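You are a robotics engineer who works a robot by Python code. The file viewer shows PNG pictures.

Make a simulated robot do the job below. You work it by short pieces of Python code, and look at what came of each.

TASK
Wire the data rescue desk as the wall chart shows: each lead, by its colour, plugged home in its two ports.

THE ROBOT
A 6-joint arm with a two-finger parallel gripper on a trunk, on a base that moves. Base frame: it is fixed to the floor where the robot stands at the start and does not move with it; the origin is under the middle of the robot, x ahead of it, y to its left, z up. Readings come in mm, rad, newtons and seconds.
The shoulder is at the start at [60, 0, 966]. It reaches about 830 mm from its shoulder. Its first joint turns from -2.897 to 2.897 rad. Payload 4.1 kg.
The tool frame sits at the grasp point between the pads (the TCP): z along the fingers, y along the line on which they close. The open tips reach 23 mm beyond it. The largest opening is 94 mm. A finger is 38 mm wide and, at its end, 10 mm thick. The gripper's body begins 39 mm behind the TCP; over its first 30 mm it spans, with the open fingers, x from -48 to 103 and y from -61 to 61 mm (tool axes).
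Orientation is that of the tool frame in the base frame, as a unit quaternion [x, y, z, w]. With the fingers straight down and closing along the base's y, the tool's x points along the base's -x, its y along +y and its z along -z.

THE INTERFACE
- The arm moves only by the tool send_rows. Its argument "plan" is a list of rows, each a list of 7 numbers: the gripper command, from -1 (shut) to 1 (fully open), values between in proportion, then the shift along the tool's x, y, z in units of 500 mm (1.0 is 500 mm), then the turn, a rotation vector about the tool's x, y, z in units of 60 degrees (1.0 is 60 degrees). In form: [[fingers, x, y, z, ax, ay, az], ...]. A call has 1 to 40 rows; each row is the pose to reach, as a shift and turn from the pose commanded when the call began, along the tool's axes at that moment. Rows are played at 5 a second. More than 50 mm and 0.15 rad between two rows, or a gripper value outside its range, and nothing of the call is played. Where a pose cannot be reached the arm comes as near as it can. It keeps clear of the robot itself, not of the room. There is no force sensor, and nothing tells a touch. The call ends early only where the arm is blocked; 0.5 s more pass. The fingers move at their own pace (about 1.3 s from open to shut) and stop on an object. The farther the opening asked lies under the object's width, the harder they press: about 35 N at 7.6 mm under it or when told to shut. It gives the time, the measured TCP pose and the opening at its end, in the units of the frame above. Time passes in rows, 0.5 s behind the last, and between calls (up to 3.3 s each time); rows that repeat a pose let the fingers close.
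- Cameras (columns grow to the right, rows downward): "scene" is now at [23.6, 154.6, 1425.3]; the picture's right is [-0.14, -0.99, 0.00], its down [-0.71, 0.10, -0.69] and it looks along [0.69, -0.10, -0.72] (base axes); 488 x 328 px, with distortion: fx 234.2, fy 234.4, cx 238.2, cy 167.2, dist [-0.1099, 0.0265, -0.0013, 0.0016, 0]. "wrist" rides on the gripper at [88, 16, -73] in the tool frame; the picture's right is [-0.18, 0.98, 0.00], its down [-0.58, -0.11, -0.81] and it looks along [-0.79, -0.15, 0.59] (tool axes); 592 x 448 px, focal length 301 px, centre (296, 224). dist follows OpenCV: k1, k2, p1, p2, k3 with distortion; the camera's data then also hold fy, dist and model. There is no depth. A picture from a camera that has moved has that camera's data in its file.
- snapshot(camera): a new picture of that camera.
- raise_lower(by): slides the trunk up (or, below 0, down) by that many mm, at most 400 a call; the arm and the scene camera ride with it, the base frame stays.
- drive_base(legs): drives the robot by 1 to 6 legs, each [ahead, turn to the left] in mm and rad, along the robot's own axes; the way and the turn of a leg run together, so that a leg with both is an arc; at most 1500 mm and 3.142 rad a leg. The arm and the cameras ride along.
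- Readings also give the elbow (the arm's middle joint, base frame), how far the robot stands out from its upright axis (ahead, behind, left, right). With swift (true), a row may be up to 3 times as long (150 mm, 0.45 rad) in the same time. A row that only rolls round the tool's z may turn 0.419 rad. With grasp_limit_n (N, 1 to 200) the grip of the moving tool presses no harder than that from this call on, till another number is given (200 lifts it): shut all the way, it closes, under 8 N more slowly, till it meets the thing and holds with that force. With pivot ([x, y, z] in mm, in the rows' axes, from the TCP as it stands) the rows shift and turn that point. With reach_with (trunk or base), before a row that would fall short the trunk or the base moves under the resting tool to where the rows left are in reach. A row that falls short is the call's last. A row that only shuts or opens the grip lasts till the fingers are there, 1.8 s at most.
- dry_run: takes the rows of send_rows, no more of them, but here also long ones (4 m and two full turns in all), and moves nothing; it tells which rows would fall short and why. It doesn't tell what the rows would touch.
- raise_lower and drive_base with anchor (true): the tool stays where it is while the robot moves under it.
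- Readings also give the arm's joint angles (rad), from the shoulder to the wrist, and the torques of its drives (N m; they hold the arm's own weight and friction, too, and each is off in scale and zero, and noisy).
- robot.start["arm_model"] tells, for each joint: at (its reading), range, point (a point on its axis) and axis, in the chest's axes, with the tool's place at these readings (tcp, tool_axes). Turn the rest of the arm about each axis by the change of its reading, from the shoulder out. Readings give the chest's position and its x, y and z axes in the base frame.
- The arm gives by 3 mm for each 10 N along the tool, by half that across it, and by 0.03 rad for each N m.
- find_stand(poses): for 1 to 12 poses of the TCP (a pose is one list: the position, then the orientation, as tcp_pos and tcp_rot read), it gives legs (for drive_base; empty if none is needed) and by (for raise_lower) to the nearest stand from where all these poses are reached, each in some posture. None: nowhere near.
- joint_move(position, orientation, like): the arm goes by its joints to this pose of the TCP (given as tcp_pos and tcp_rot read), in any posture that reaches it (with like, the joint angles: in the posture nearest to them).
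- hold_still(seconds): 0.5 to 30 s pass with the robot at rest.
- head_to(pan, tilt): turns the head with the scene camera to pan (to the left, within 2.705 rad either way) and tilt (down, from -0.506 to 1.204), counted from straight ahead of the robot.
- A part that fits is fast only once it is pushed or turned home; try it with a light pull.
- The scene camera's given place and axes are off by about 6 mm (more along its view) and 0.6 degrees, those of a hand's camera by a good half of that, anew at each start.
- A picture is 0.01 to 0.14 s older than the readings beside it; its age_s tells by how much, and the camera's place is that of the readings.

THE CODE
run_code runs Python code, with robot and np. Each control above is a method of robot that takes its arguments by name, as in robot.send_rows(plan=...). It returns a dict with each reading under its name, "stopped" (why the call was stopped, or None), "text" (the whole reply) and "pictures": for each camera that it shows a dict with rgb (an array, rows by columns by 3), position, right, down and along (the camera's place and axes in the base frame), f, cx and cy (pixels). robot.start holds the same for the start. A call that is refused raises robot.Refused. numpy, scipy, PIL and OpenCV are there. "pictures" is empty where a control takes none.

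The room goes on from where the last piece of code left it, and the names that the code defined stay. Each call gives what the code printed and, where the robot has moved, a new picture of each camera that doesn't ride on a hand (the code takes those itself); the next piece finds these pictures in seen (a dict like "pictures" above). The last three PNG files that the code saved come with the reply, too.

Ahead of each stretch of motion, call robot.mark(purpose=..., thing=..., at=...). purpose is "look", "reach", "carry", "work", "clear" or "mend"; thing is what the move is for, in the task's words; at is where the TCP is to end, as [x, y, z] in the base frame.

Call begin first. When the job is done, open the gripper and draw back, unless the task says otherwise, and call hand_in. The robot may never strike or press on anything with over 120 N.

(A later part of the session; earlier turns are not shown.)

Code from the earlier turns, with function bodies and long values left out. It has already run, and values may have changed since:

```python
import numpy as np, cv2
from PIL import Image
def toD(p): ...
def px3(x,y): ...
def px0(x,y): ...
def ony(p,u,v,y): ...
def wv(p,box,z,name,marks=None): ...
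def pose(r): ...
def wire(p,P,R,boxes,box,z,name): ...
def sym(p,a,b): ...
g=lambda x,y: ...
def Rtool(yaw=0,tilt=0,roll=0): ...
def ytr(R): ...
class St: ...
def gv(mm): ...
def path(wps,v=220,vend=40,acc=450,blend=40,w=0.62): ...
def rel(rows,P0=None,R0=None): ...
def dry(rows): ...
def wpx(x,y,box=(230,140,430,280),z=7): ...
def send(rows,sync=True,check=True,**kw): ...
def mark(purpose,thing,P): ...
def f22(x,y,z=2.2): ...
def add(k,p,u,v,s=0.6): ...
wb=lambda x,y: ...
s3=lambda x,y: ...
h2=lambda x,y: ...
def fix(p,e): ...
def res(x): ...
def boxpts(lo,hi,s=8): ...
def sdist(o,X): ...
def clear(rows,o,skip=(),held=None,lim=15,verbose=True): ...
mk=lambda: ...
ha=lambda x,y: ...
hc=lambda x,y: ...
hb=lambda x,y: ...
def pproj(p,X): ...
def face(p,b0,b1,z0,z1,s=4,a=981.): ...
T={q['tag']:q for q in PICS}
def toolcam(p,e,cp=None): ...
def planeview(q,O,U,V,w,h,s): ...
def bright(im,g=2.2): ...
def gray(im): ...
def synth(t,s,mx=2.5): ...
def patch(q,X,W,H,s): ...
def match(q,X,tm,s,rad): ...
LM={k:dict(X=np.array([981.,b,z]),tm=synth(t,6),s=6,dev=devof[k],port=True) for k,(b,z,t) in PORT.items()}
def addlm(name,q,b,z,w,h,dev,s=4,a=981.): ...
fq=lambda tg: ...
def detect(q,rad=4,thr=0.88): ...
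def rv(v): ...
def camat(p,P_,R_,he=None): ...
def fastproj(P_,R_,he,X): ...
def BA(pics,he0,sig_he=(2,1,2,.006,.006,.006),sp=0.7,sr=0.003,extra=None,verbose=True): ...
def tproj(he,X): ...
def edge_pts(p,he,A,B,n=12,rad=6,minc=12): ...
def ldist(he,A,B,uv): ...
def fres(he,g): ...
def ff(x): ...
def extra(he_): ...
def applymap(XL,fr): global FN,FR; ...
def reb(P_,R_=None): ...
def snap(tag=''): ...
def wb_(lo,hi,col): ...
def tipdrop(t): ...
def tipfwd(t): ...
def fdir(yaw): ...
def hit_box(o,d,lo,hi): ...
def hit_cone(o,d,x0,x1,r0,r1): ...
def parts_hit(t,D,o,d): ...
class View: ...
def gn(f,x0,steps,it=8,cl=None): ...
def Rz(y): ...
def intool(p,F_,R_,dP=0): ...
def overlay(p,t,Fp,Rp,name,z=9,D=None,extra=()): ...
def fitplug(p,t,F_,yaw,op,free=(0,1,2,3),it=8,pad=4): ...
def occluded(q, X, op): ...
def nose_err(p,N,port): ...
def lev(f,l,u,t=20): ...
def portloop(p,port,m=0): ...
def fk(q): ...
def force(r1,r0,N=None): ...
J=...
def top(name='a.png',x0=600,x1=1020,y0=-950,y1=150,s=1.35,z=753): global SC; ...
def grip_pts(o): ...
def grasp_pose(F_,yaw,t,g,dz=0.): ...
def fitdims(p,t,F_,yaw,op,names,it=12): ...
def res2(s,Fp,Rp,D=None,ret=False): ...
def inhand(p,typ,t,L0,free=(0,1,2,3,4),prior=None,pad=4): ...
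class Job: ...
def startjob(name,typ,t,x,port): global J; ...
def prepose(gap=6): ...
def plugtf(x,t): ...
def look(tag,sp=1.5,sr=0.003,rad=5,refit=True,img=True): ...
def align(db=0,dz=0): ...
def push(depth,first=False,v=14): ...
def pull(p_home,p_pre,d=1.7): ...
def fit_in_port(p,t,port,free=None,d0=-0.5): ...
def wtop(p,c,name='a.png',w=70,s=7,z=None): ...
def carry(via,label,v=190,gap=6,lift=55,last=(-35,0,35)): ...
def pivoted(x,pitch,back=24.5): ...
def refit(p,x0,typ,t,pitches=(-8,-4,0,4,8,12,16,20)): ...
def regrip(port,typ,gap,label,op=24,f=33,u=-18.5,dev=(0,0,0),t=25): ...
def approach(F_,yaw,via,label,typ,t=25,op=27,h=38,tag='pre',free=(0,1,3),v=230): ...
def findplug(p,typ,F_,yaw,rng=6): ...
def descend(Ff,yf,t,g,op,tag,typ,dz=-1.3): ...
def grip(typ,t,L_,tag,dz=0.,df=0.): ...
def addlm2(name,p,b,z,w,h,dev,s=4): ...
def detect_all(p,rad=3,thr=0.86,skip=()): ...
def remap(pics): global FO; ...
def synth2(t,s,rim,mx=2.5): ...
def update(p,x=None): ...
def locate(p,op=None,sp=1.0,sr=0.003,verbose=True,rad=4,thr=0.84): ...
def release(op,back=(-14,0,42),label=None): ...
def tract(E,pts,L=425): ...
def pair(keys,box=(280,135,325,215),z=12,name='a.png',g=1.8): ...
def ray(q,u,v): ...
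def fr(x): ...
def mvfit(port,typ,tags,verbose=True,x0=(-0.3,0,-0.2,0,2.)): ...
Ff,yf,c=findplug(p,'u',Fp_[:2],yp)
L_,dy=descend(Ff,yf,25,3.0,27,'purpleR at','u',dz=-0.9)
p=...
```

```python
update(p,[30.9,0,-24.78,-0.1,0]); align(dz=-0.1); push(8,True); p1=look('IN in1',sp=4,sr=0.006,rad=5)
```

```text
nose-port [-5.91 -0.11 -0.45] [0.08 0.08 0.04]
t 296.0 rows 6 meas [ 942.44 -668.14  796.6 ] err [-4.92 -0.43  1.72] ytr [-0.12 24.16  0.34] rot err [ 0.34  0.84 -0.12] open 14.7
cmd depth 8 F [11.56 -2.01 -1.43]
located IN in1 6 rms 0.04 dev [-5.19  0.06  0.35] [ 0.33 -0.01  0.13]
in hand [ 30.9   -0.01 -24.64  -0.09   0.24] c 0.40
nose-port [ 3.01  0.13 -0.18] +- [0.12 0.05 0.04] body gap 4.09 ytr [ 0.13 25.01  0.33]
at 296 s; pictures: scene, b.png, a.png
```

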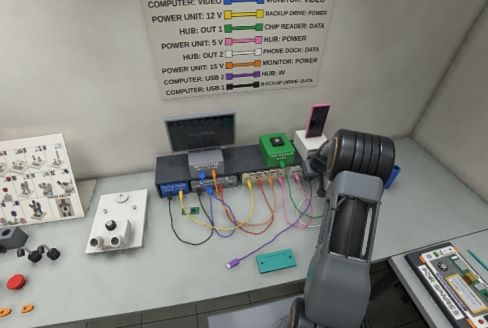

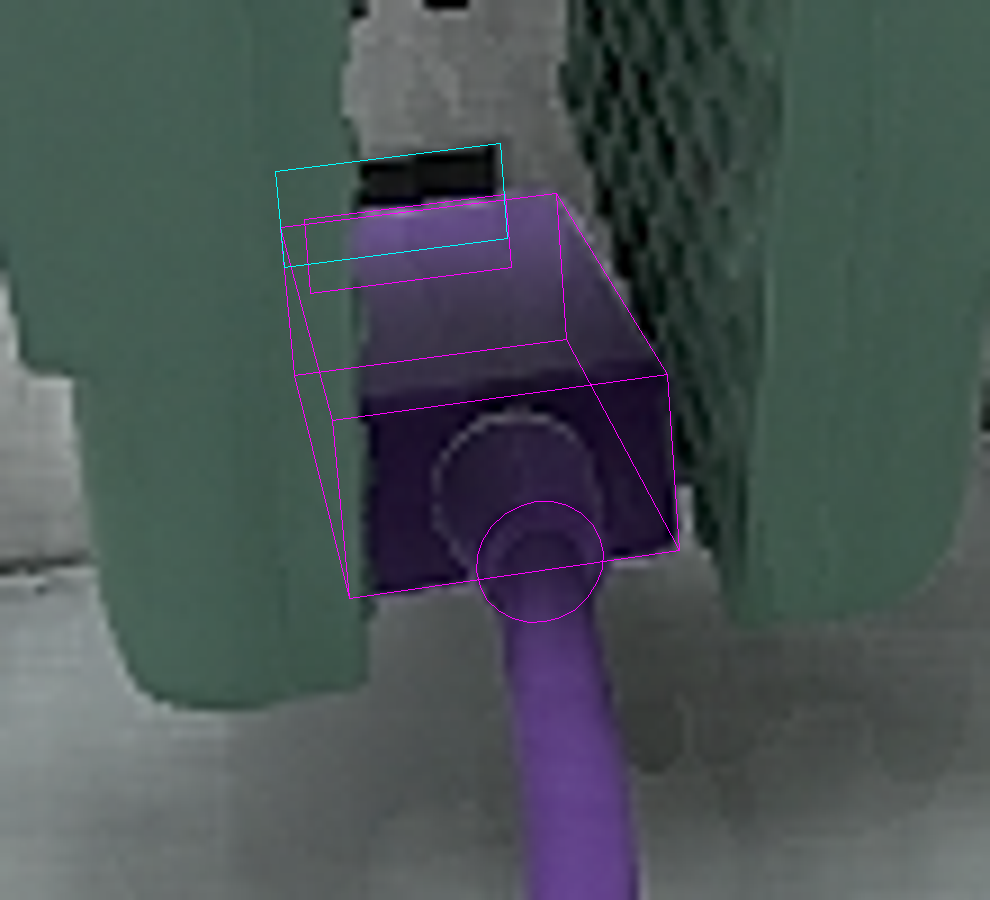

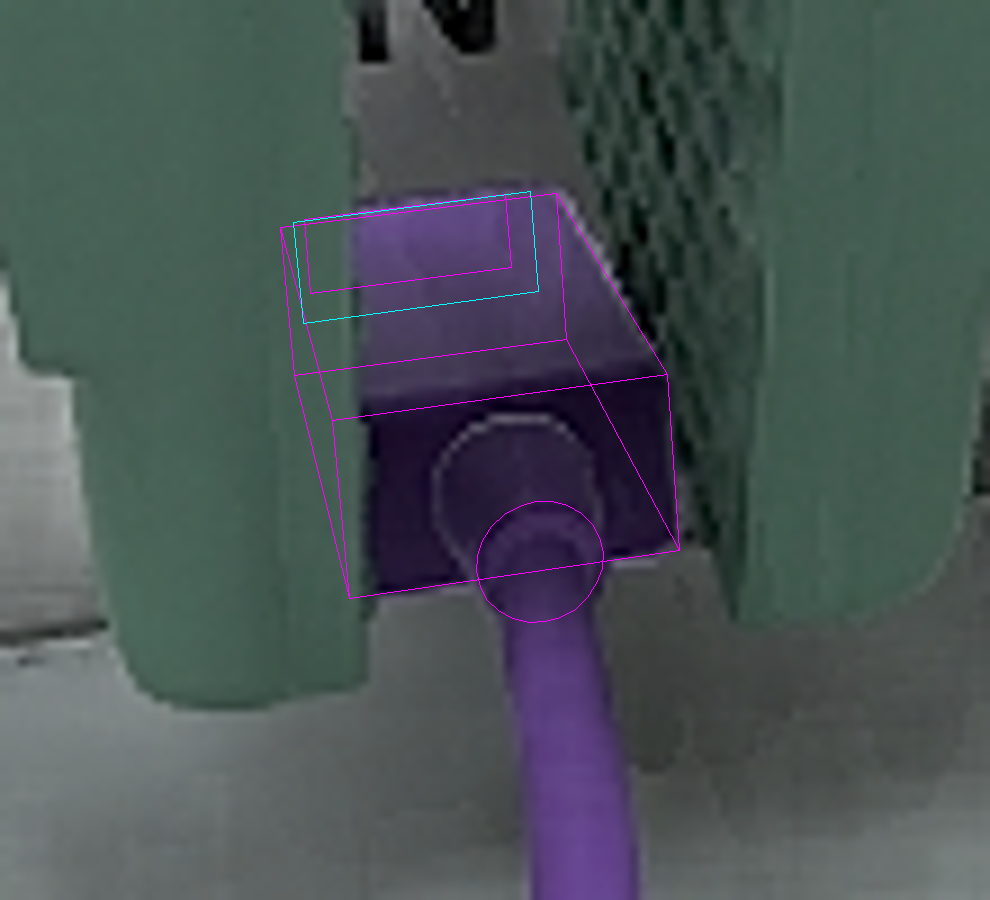

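```python
J.Pal[2]+=0.2; push(16.5); p2=look('IN in2',sp=8,sr=0.008,rad=5)
if J.err[0]>6.2:
    Fp,mv=pull(p2,J.pre,d=2.2)
    if mv<1.2:
        p=release(27); wv(p,(120,40,420,260),4,'b.png'); top('c.png',560,1020,-920,-60,1.6)
```

```text
t 296.9 rows 4 meas [ 946.75 -667.61  795.9 ] err [-9.12  0.1   0.82] ytr [-0.02 23.69  0.39] rot err [ 0.39  1.31 -0.01] open 14.7
cmd depth 16.5 F [23.84 -2.11 -3.24]
located IN in2 5 rms 0.05 dev [-9.4   0.07  0.25] [ 0.35 -0.01  0.07]
in hand [ 30.9   -0.14 -24.25  -0.11   0.59] c 0.46
nose-port [ 7.31  0.13 -0.08] +- [0.15 0.06 0.07] body gap -0.21 ytr [ 0.07 25.01  0.35]
t 297.6 rows 2 meas [ 946.14 -668.46  795.6 ] err [ 1.67 -0.74  0.52] ytr [-0.17 24.81  0.  ] rot err [ 0.    0.19 -0.17] open 14.7
located IN pull 5 rms 0.05 dev [1.62 0.3  0.22] [-0.01 -0.01 -0.07]
pull F [-1.38  0.87  0.63] moved back 0.38
t 298.6 rows 1 meas [ 945.42 -668.11  796.1 ] err [ 0.95 -0.39  1.02] ytr [-0.18 24.92 -0.01] rot err [-0.01  0.08 -0.18] open 26.5
t 299.6 rows 3 meas [ 930.08 -667.82  837.  ] err [-0.39 -0.11 -0.08] ytr [-0.16 24.94 -0.02] rot err [-0.02  0.06 -0.16] open 26.5
located IN out 7 rms 0.05 dev [-0.93  0.21 -0.5 ] [ 0.05  0.15 -0.1 ]
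seat ('gap 0.05 lat -0.03', 'yaw -0.4 pitch 0.8', 'c 0.49')
at 300 s; pictures: scene, a.png, b.png, c.png
```

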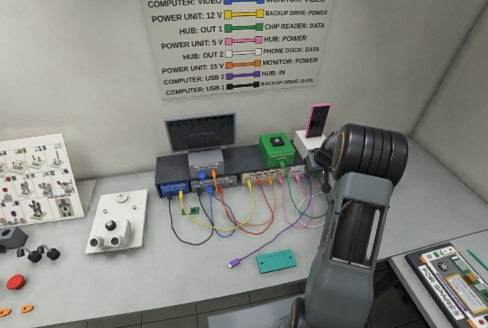

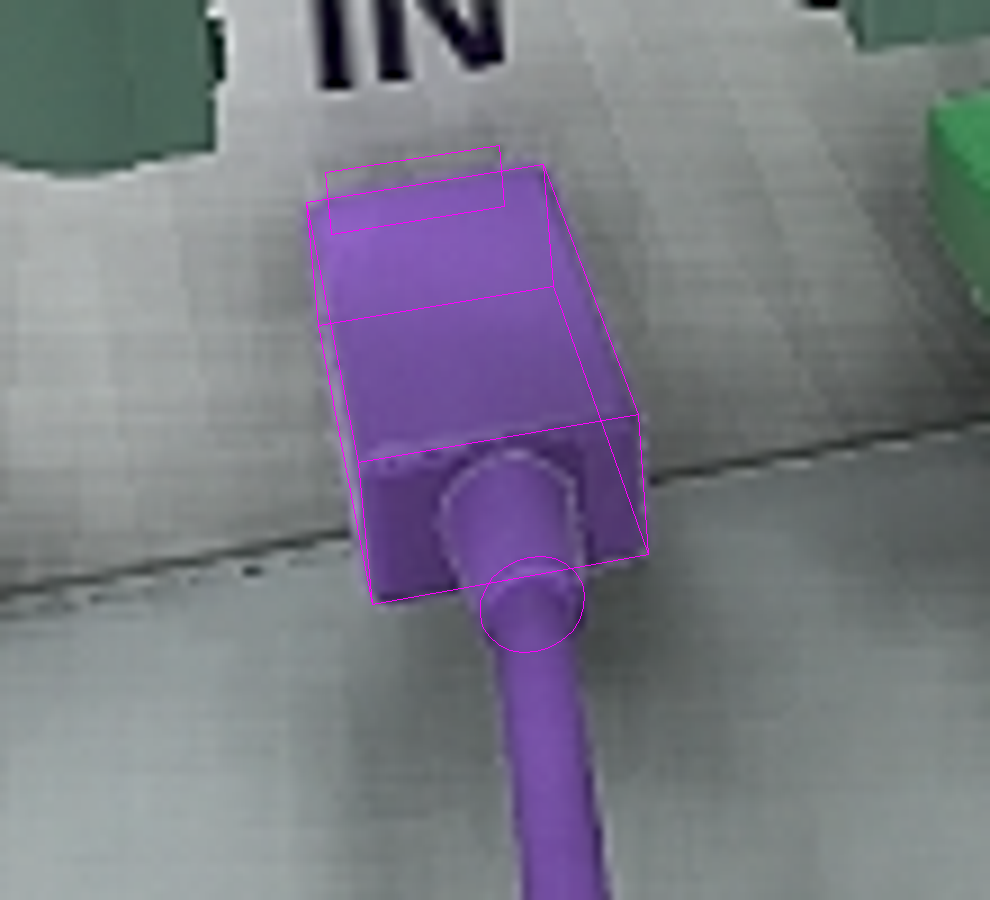

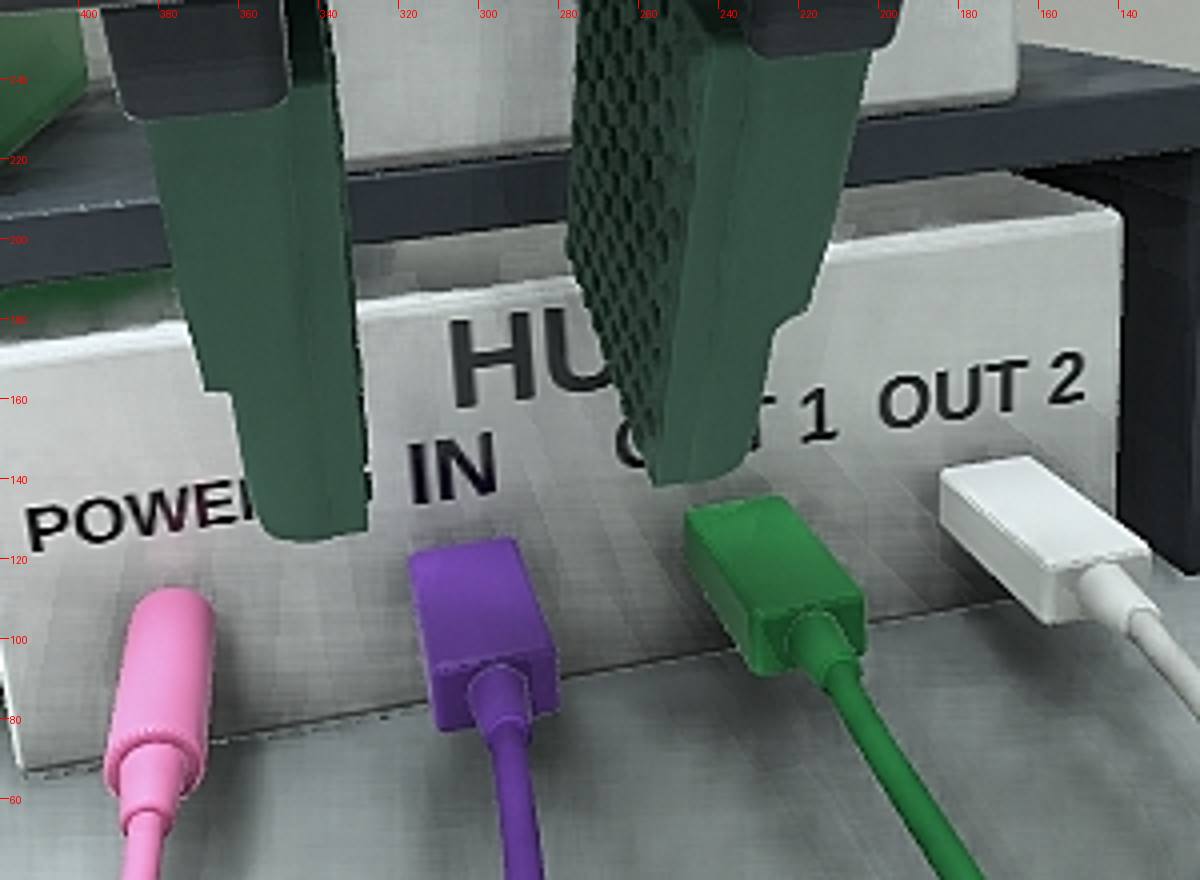

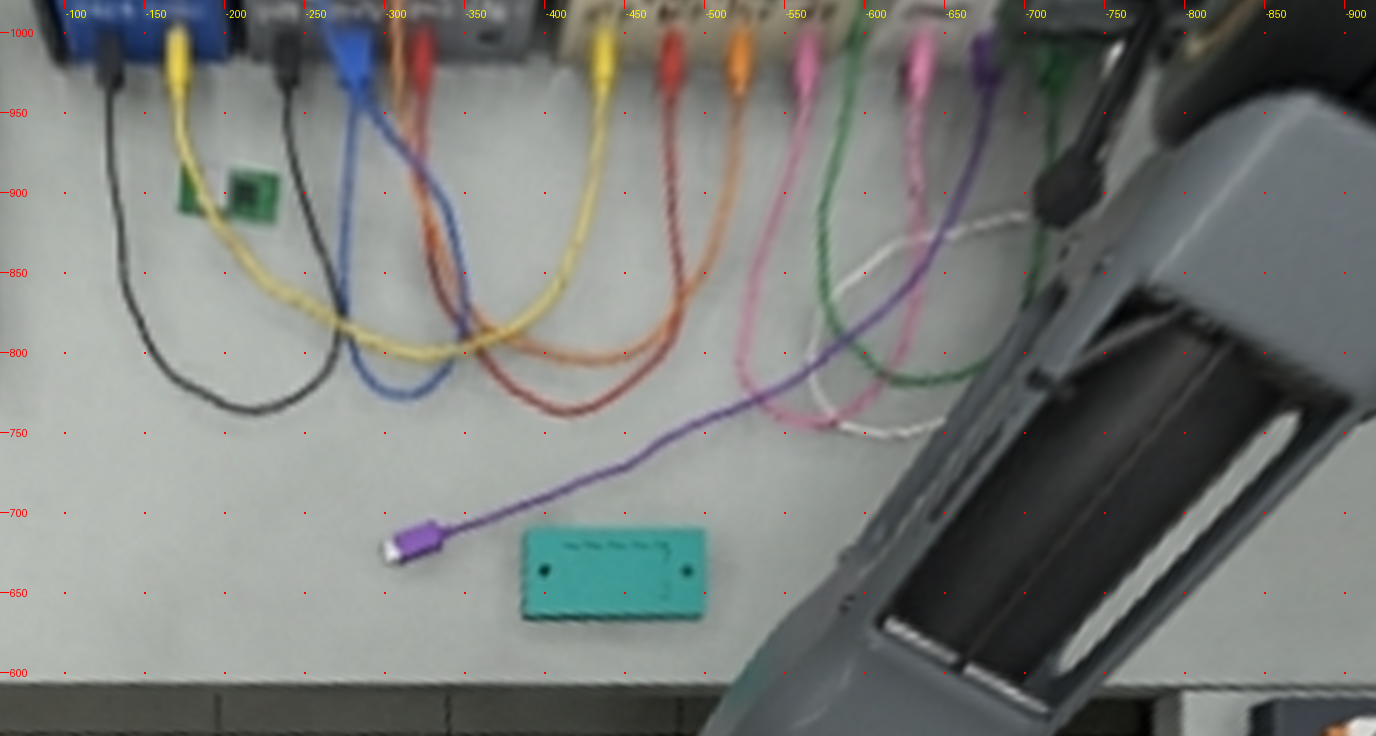

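```python
mvfit('OUT2','u',['OUT1 out','IN pre','IN out','chip pre'])
mvfit('OUT1','u',['OUT1 out','IN out'])
mvfit('hpow','b',['IN pre','IN out','OUT1 pre','15V pre'])
mvfit('5V','b',['IN pre','15V out','12V pre'])
q=T['IN out']; ims=[]
for port,typ in [('OUT2','u'),('hpow','b')]:
    overlay(q,typ,*intool(dict(q,Pc=q['Pt'],Rc=q['Rt']),LM[port]['X'],np.eye(3)),'a.png'); ims.append(Image.open('a.png').copy())
W=Image.new('RGB',(1980,900)); W.paste(ims[0],(0,0)); W.paste(ims[1],(990,0)); W.resize((1540,700)).save('a.png')
Fw,yw,c=findplug(T['blueR pre'],'u',(799,-750),-62)
```

```text
OUT2 ['OUT1 out', 'IN pre', 'IN out', 'chip pre'] gap 0.80 lat 0.21 dz 0.64 yaw -1.0 pitch 2.3 c 1.03
OUT1 ['OUT1 out', 'IN out'] gap -0.33 lat -0.01 dz -0.14 yaw -0.4 pitch 1.1 c 0.45
hpow ['IN pre', 'IN out', 'OUT1 pre', '15V pre'] gap 0.79 lat 0.22 dz -0.01 yaw -0.3 pitch 4.8 c 1.03
5V ['IN pre', '15V out', '12V pre'] gap 0.71 lat -0.16 dz -0.04 yaw -0.5 pitch 2.9 c 1.17
plug [ 798.11 -748.45  753.9 ] yaw -60.9 cost 0.64
at 300 s; pictures: a.png, b.png
```

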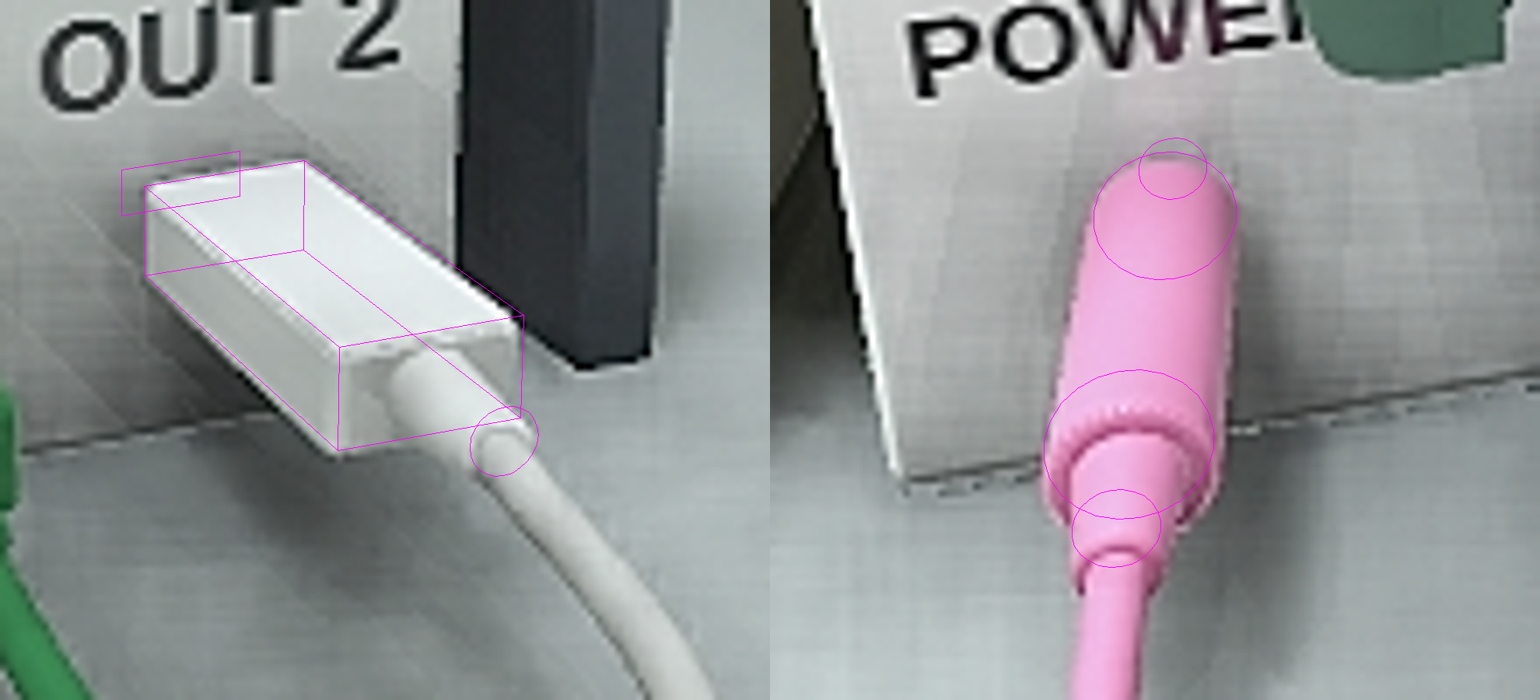

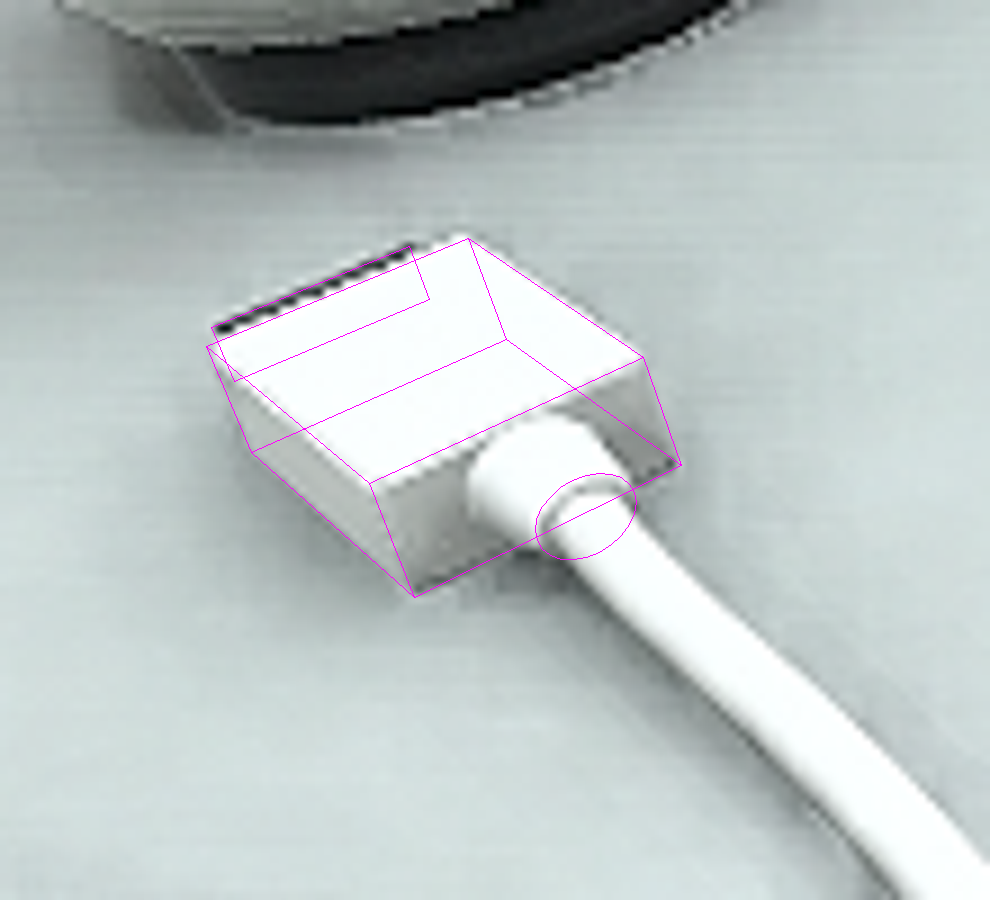

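```python
p=approach(Fw[:2],yw,[((850,-680,860),-25)],'white lead',"u",t=14,op=26,h=34,tag='whiteR pre',v=170)
Ff,yf,c=findplug(p,'u',Fw[:2],yw)
```

```text
near: {}
t 302.3 rows 11 meas [ 784.37 -724.14  810.4 ] err [-1.39  2.09  0.03] ytr [-61.07  14.14   0.04] rot err [-0.11 -0.1  -0.14] open 26.5
plug [ 799.71 -747.82  753.9 ] yaw -61.5 cost 0.45
at 302 s; pictures: scene, c.png, a.png, b.png
```

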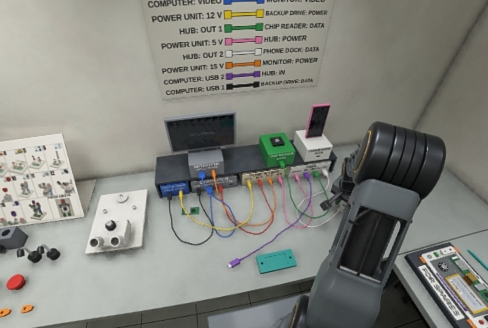

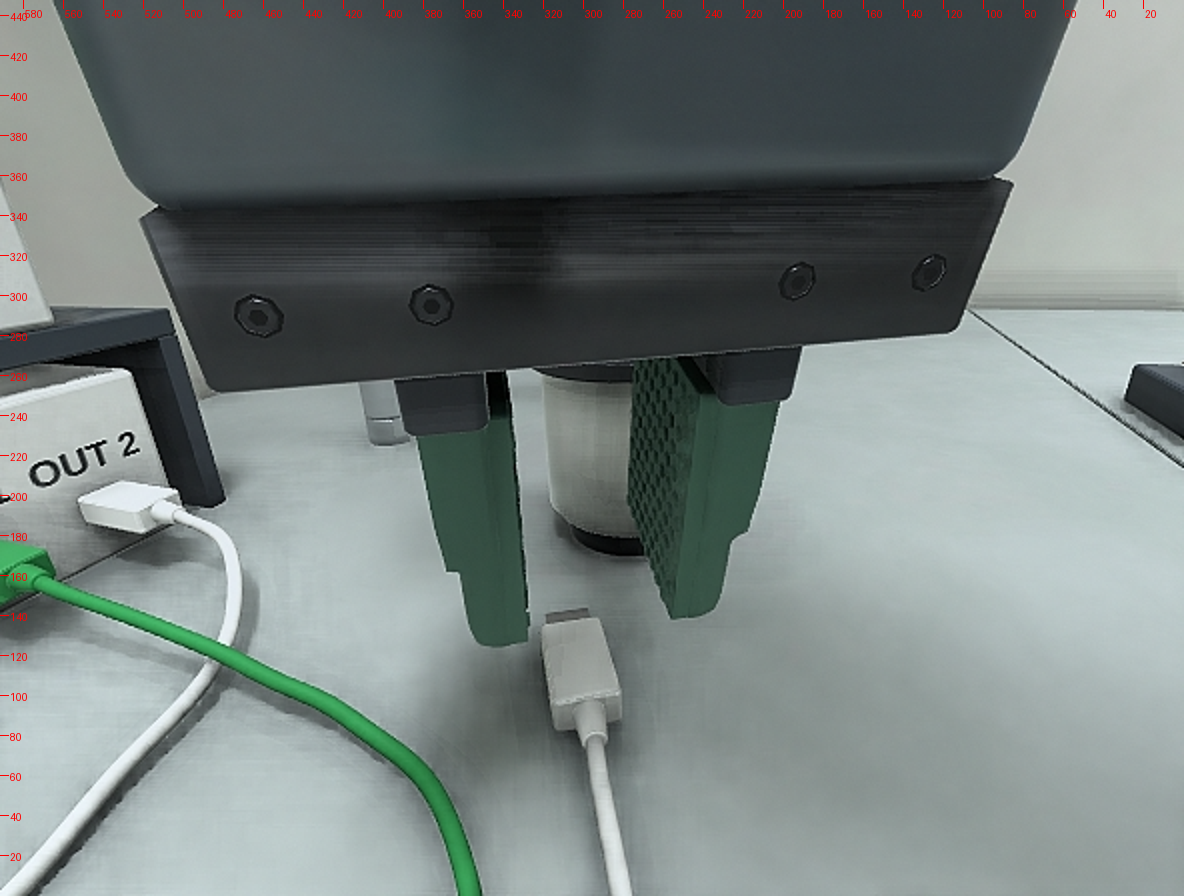

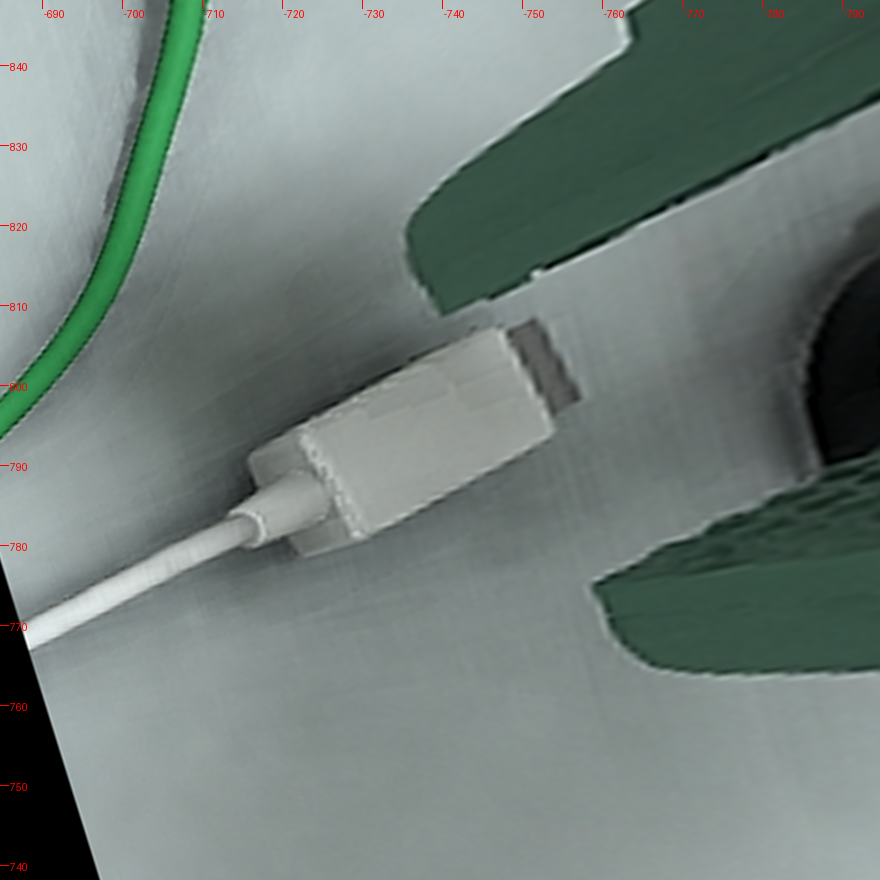

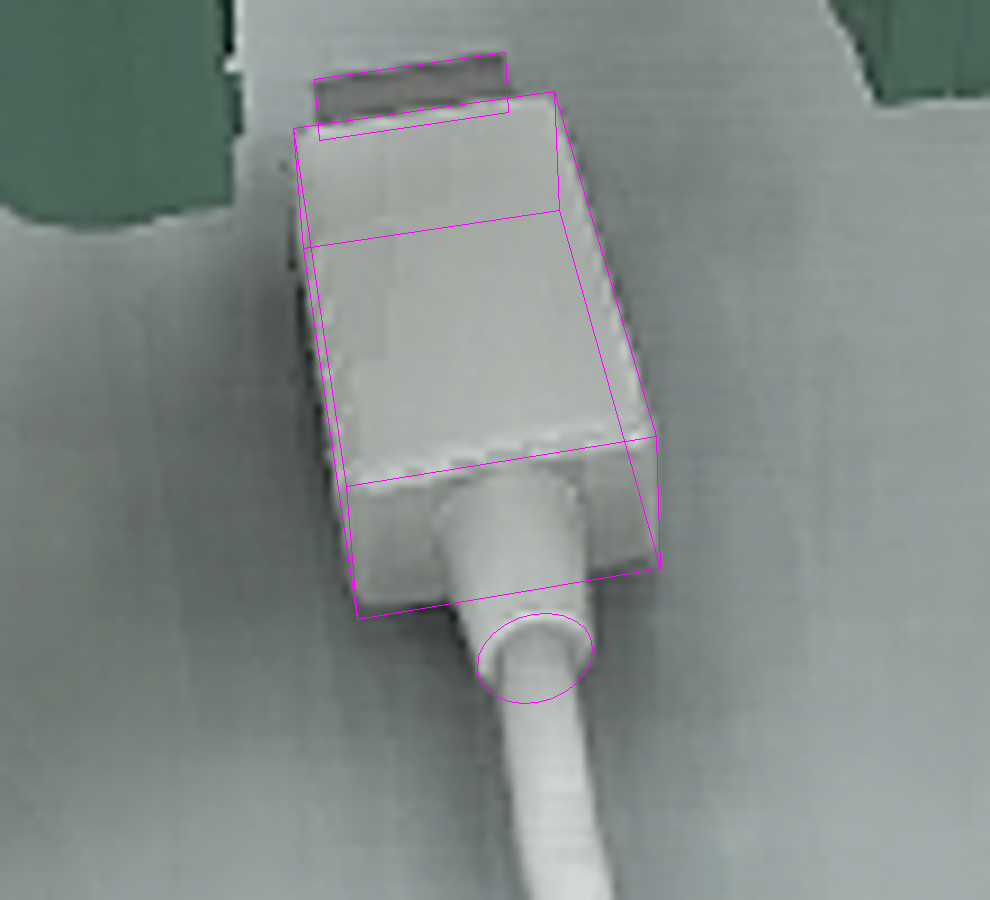

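```python
L_,dy=descend(Ff,yf,14,3.4,26,'whiteR at','u',dz=-0.9)
if 2.3<L_[0]-tipfwd(14)<5.5 and abs(L_[1])<2.5 and abs(dy)<2:
    Image.open('a.png').save('b.png'); x=grip('u',14,L_,'whiteR grip')
```

```text
t 303.2 rows 3 meas [ 787.95 -723.57  777.2 ] err [1.03 0.68 1.73] ytr [-61.54  14.03   0.05] rot err [-0.   -0.06 -0.04] open 26.5
F [-0.5   0.11  0.62]
in hand by size [ 27.06  -0.69 -22.79] by touch [ 27.29  -0.72 -22.92] g 3.88 dyaw -0.09 cost 0.80
t 304.2 rows 1 meas [ 787.6  -723.66  777.1 ] err [1.31 0.93 1.63] ytr [-61.58  14.15   0.1 ] rot err [-0.09 -0.16 -0.08] open 14.7
F [-0.12  0.5  -1.74]
fit [ 27.6   -0.1  -22.92  -0.17   0.  ] c 0.77
at 304 s; pictures: scene, b.png, a.png
```

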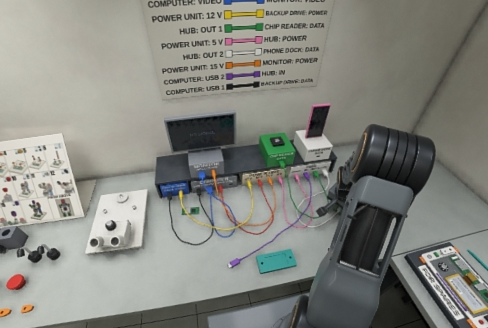

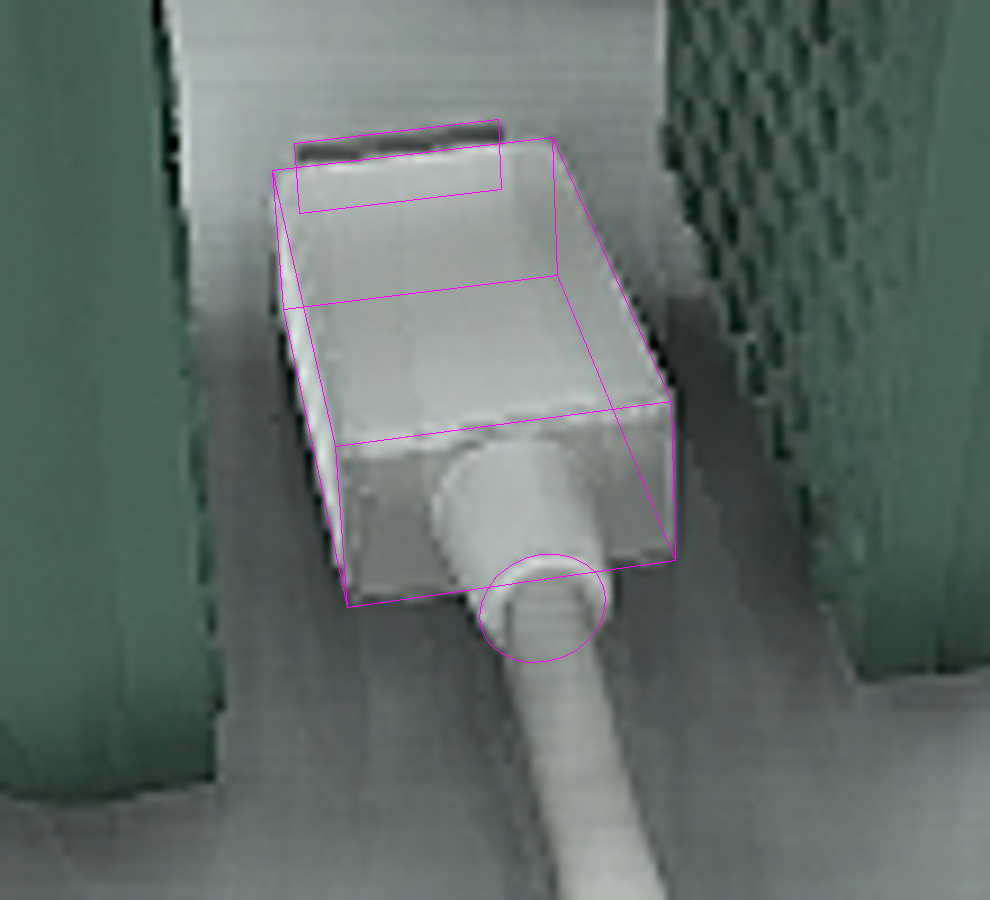

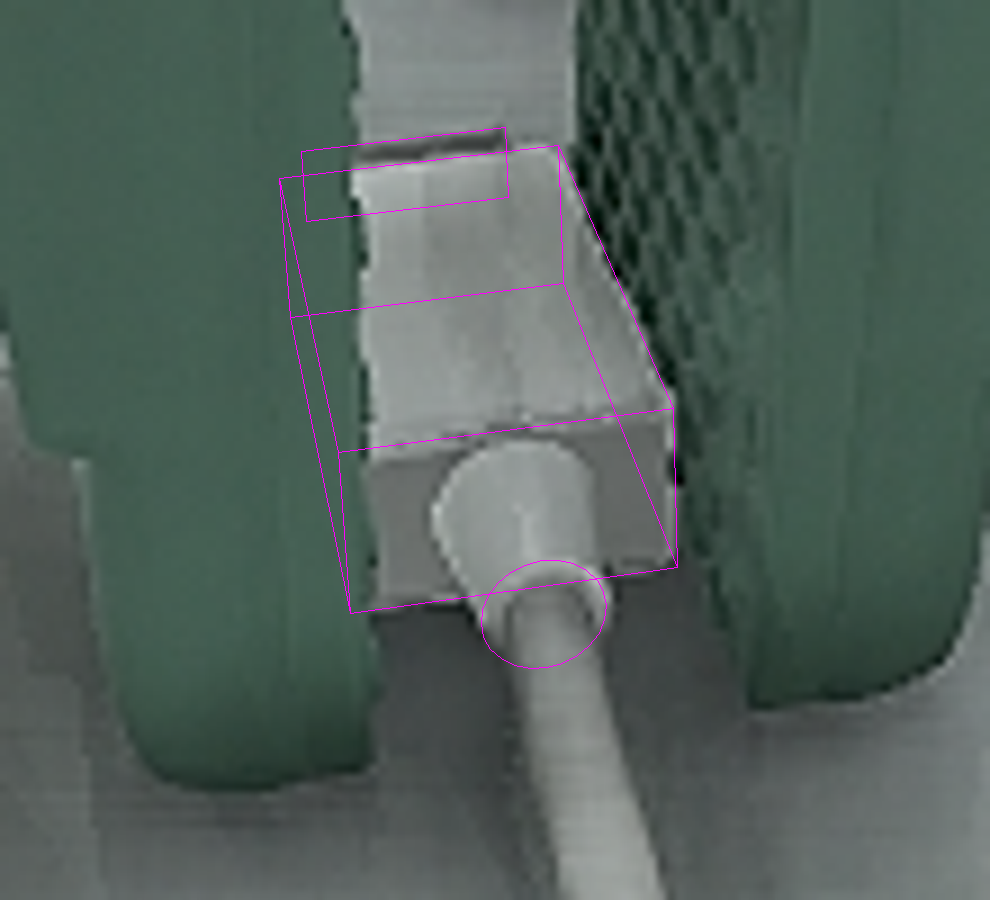

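```python
startjob('white','u',14,[27.5,-0.1,-22.92,-0.15,0],'dock')
p=carry([((835,-706,868),-18)],'white lead to PHONE DOCK DATA',lift=45,last=(-35,0,5),v=130)
top('c.png',560,1020,-920,-60,1.6)
```

```text
near: {('fing', 'table'): (3.7, 1)}
t 307.5 rows 14 meas [ 937.17 -705.45  875.  ] err [ 0.39 -0.8   0.23] ytr [-0.38 13.82 -0.16] rot err [-0.16  0.18 -0.38] open 14.7
located dock pre 8 rms 0.06 dev [-0.77  0.7   0.76] [-0.13  0.05 -0.19]
in hand [ 27.5    0.22 -22.87  -0.11  -0.38] c 0.80
nose-port [-6.5   0.22 -0.07] +- [0.23 0.1  0.11] body gap 13.60 ytr [-0.19 13.95 -0.13]
at 307 s; pictures: scene, a.png, b.png, c.png
```

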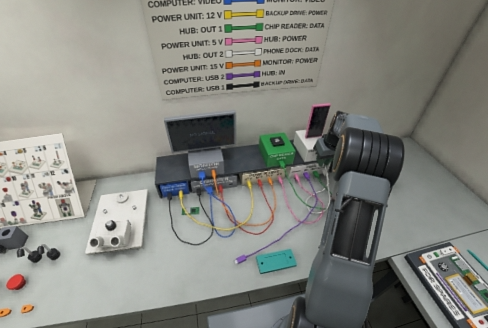

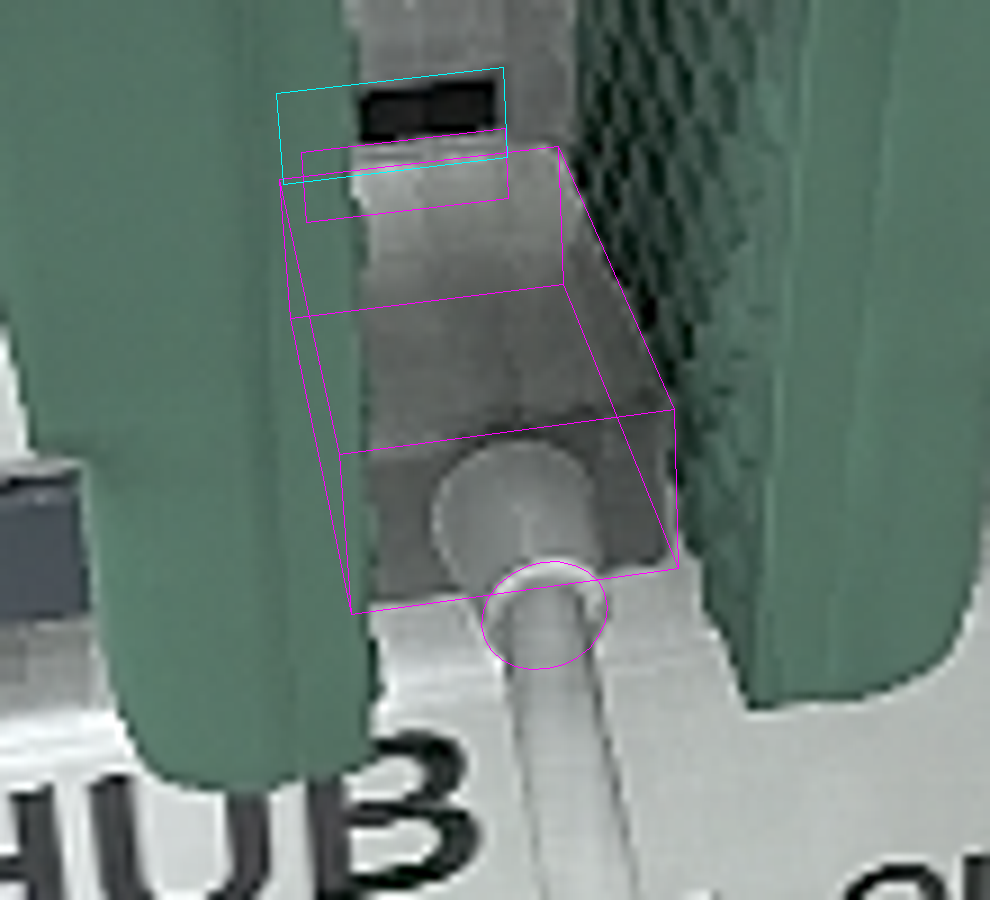

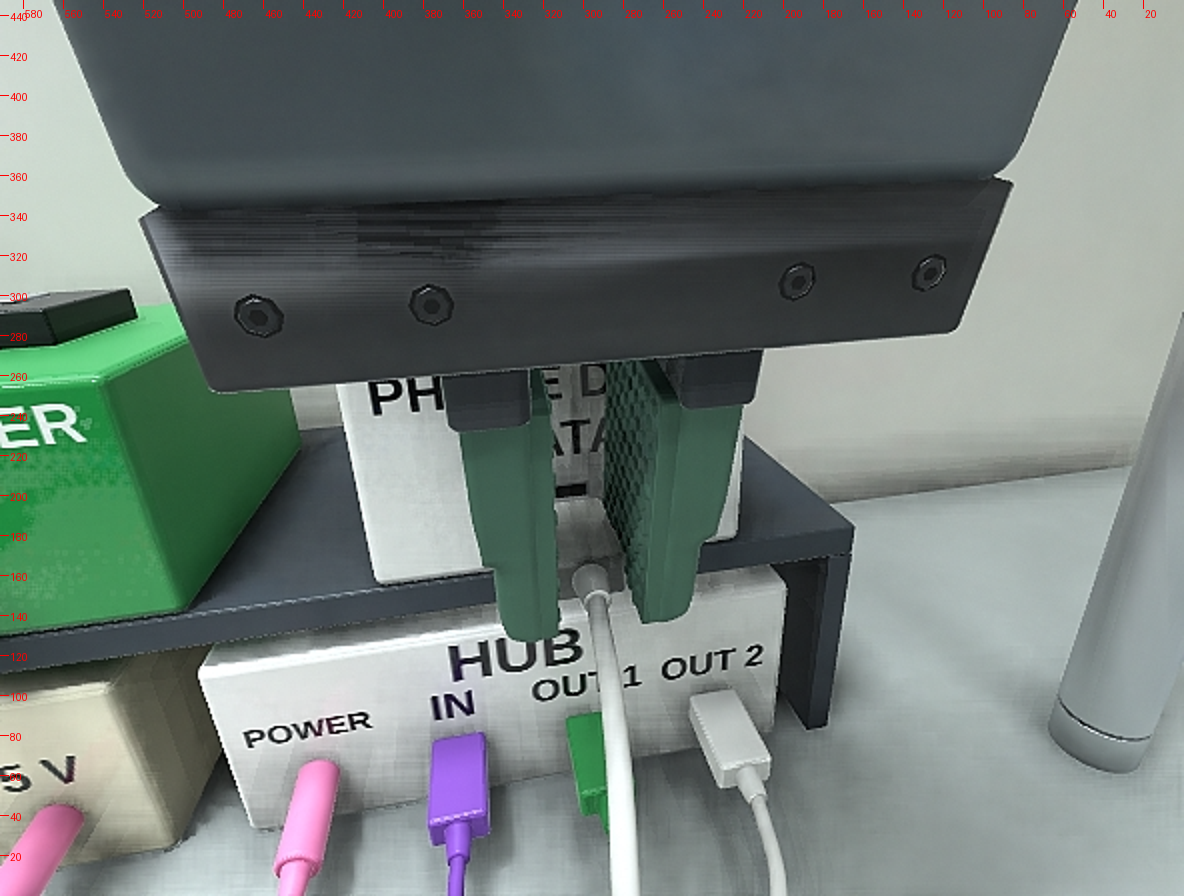

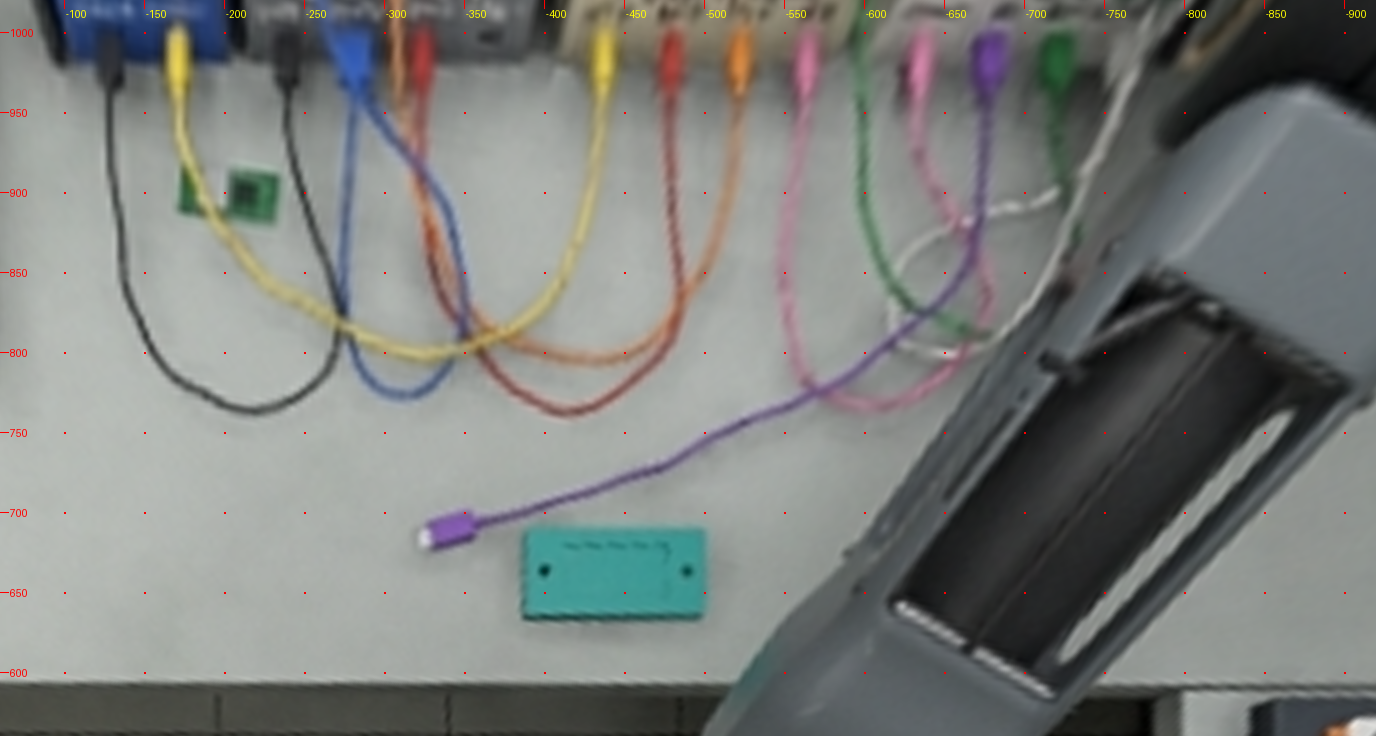

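```python
update(p,[27.5,0.05,-22.9,-0.12,-0.1]); align(dz=-0.2); push(8,True); p1=look('dock in1',sp=4,sr=0.006,rad=5)
```

```text
nose-port [-6.5   0.37 -0.06] [0.23 0.1  0.11]
t 309.1 rows 6 meas [ 948.31 -704.4   875.7 ] err [-2.96  0.62  1.07] ytr [-0.11 13.53  0.2 ] rot err [ 0.21  0.46 -0.11] open 14.7
cmd depth 8 F [ 7.77 -1.8  -0.7 ]
located dock in1 9 rms 0.05 dev [-3.34  0.85  1.71] [0.21 0.56 0.08]
in hand [ 27.5   -0.02 -22.83  -0.    -0.31] c 0.65
nose-port [5.22 0.45 0.43] +- [0.22 0.05 0.09] body gap 1.88 ytr [ 0.08 13.44  0.21]
at 309 s; pictures: scene, b.png, a.png
```

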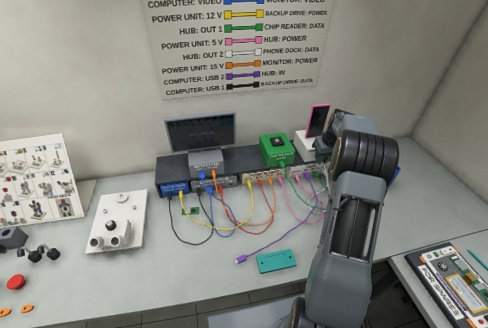

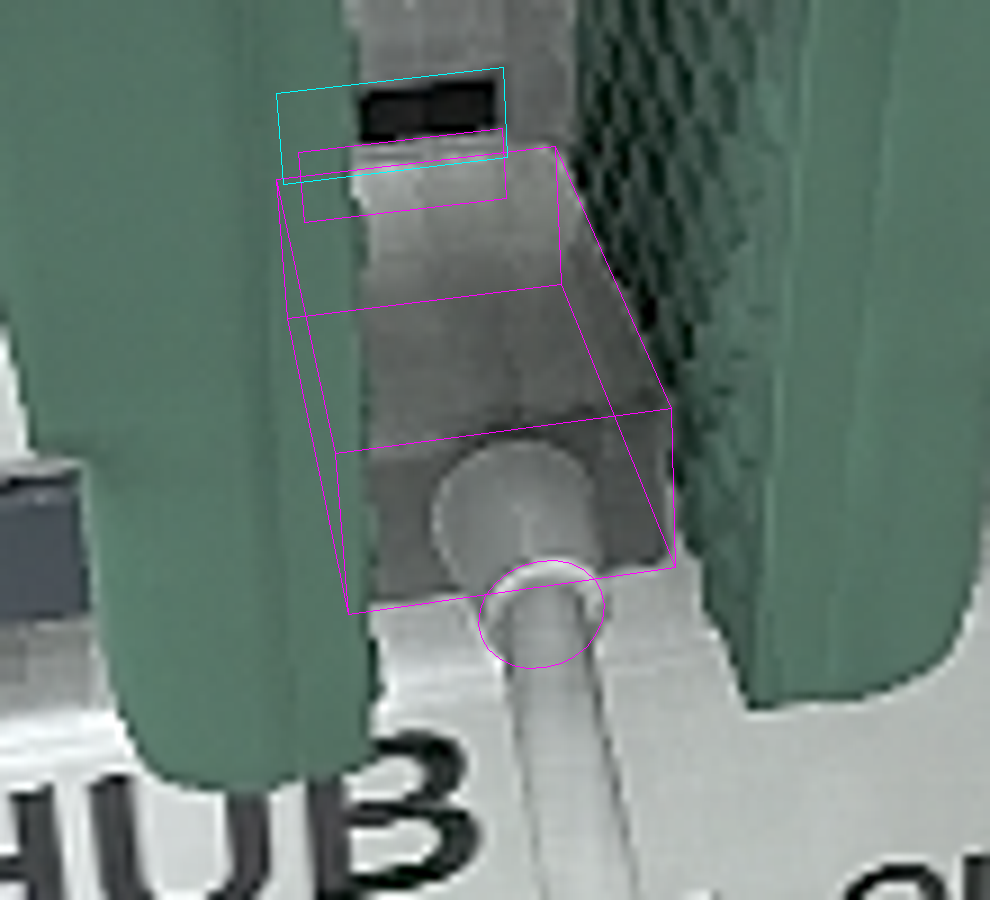

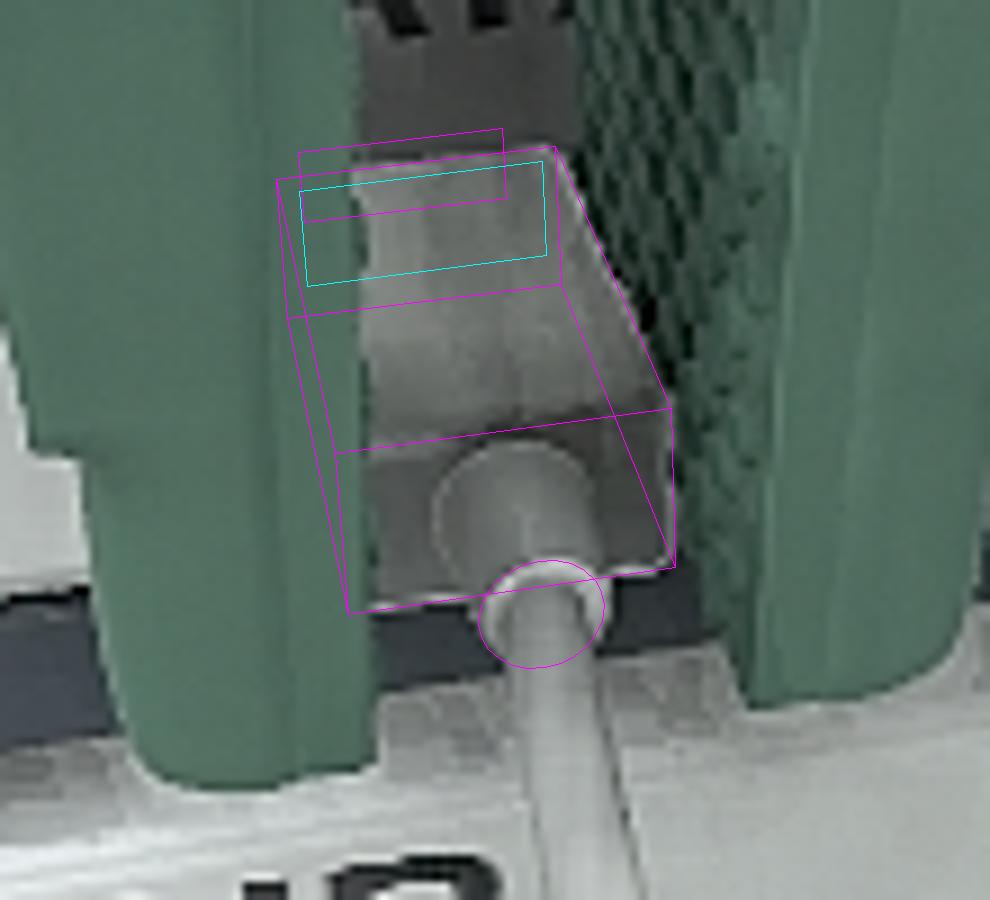

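```python
push(15.5); p2=look('dock in2',sp=8,sr=0.008,rad=5)
if J.err[0]>6.2:
    Fp,mv=pull(p2,J.pre,d=2.2)
    if mv<1.2:
        p=release(27,back=(-14,0,36)); wv(p,(60,0,520,260),3,'b.png'); top('c.png',560,1020,-920,-60,1.6)
```

```text
t 310.0 rows 3 meas [ 950.02 -704.35  876.6 ] err [-8.76  0.67  1.97] ytr [-0.2  12.66  0.59] rot err [ 0.6   1.34 -0.19] open 14.7
cmd depth 15.5 F [26.81 -3.63 -3.77]
located dock in2 9 rms 0.06 dev [-9.44  0.67  2.15] [0.48 1.39 0.1 ]
in hand [ 27.5    0.02 -22.93   0.05  -0.58] c 0.65
nose-port [6.29 0.39 0.39] +- [0.21 0.05 0.09] body gap 0.81 ytr [ 0.1  12.61  0.48]
t 310.9 rows 2 meas [ 949.64 -703.91  876.1 ] err [1.73 1.11 1.47] ytr [-0.   13.98  0.  ] rot err [ 0.    0.02 -0.  ] open 14.7
located dock pull 8 rms 0.05 dev [0.64 0.79 1.48] [0.09 0.04 0.15]
pull F [-0.77 -0.12  0.42] moved back 0.78
t 311.6 rows 1 meas [ 948.28 -704.81  875.2 ] err [0.37 0.21 0.57] ytr [-0.11 13.98  0.02] rot err [ 0.02  0.02 -0.11] open 26.6
t 312.6 rows 3 meas [ 933.63 -705.29  910.7 ] err [-0.28 -0.27  0.07] ytr [-0.11 13.98  0.02] rot err [ 0.02  0.02 -0.11] open 26.6
located dock out 11 rms 0.05 dev [-0.6   0.04  0.68] [0.04 0.12 0.02]
seat ('gap -0.11 lat 0.41', 'yaw 0.0 pitch 4.7', 'c 1.36')
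at 313 s; pictures: scene, a.png, b.png, c.png
```

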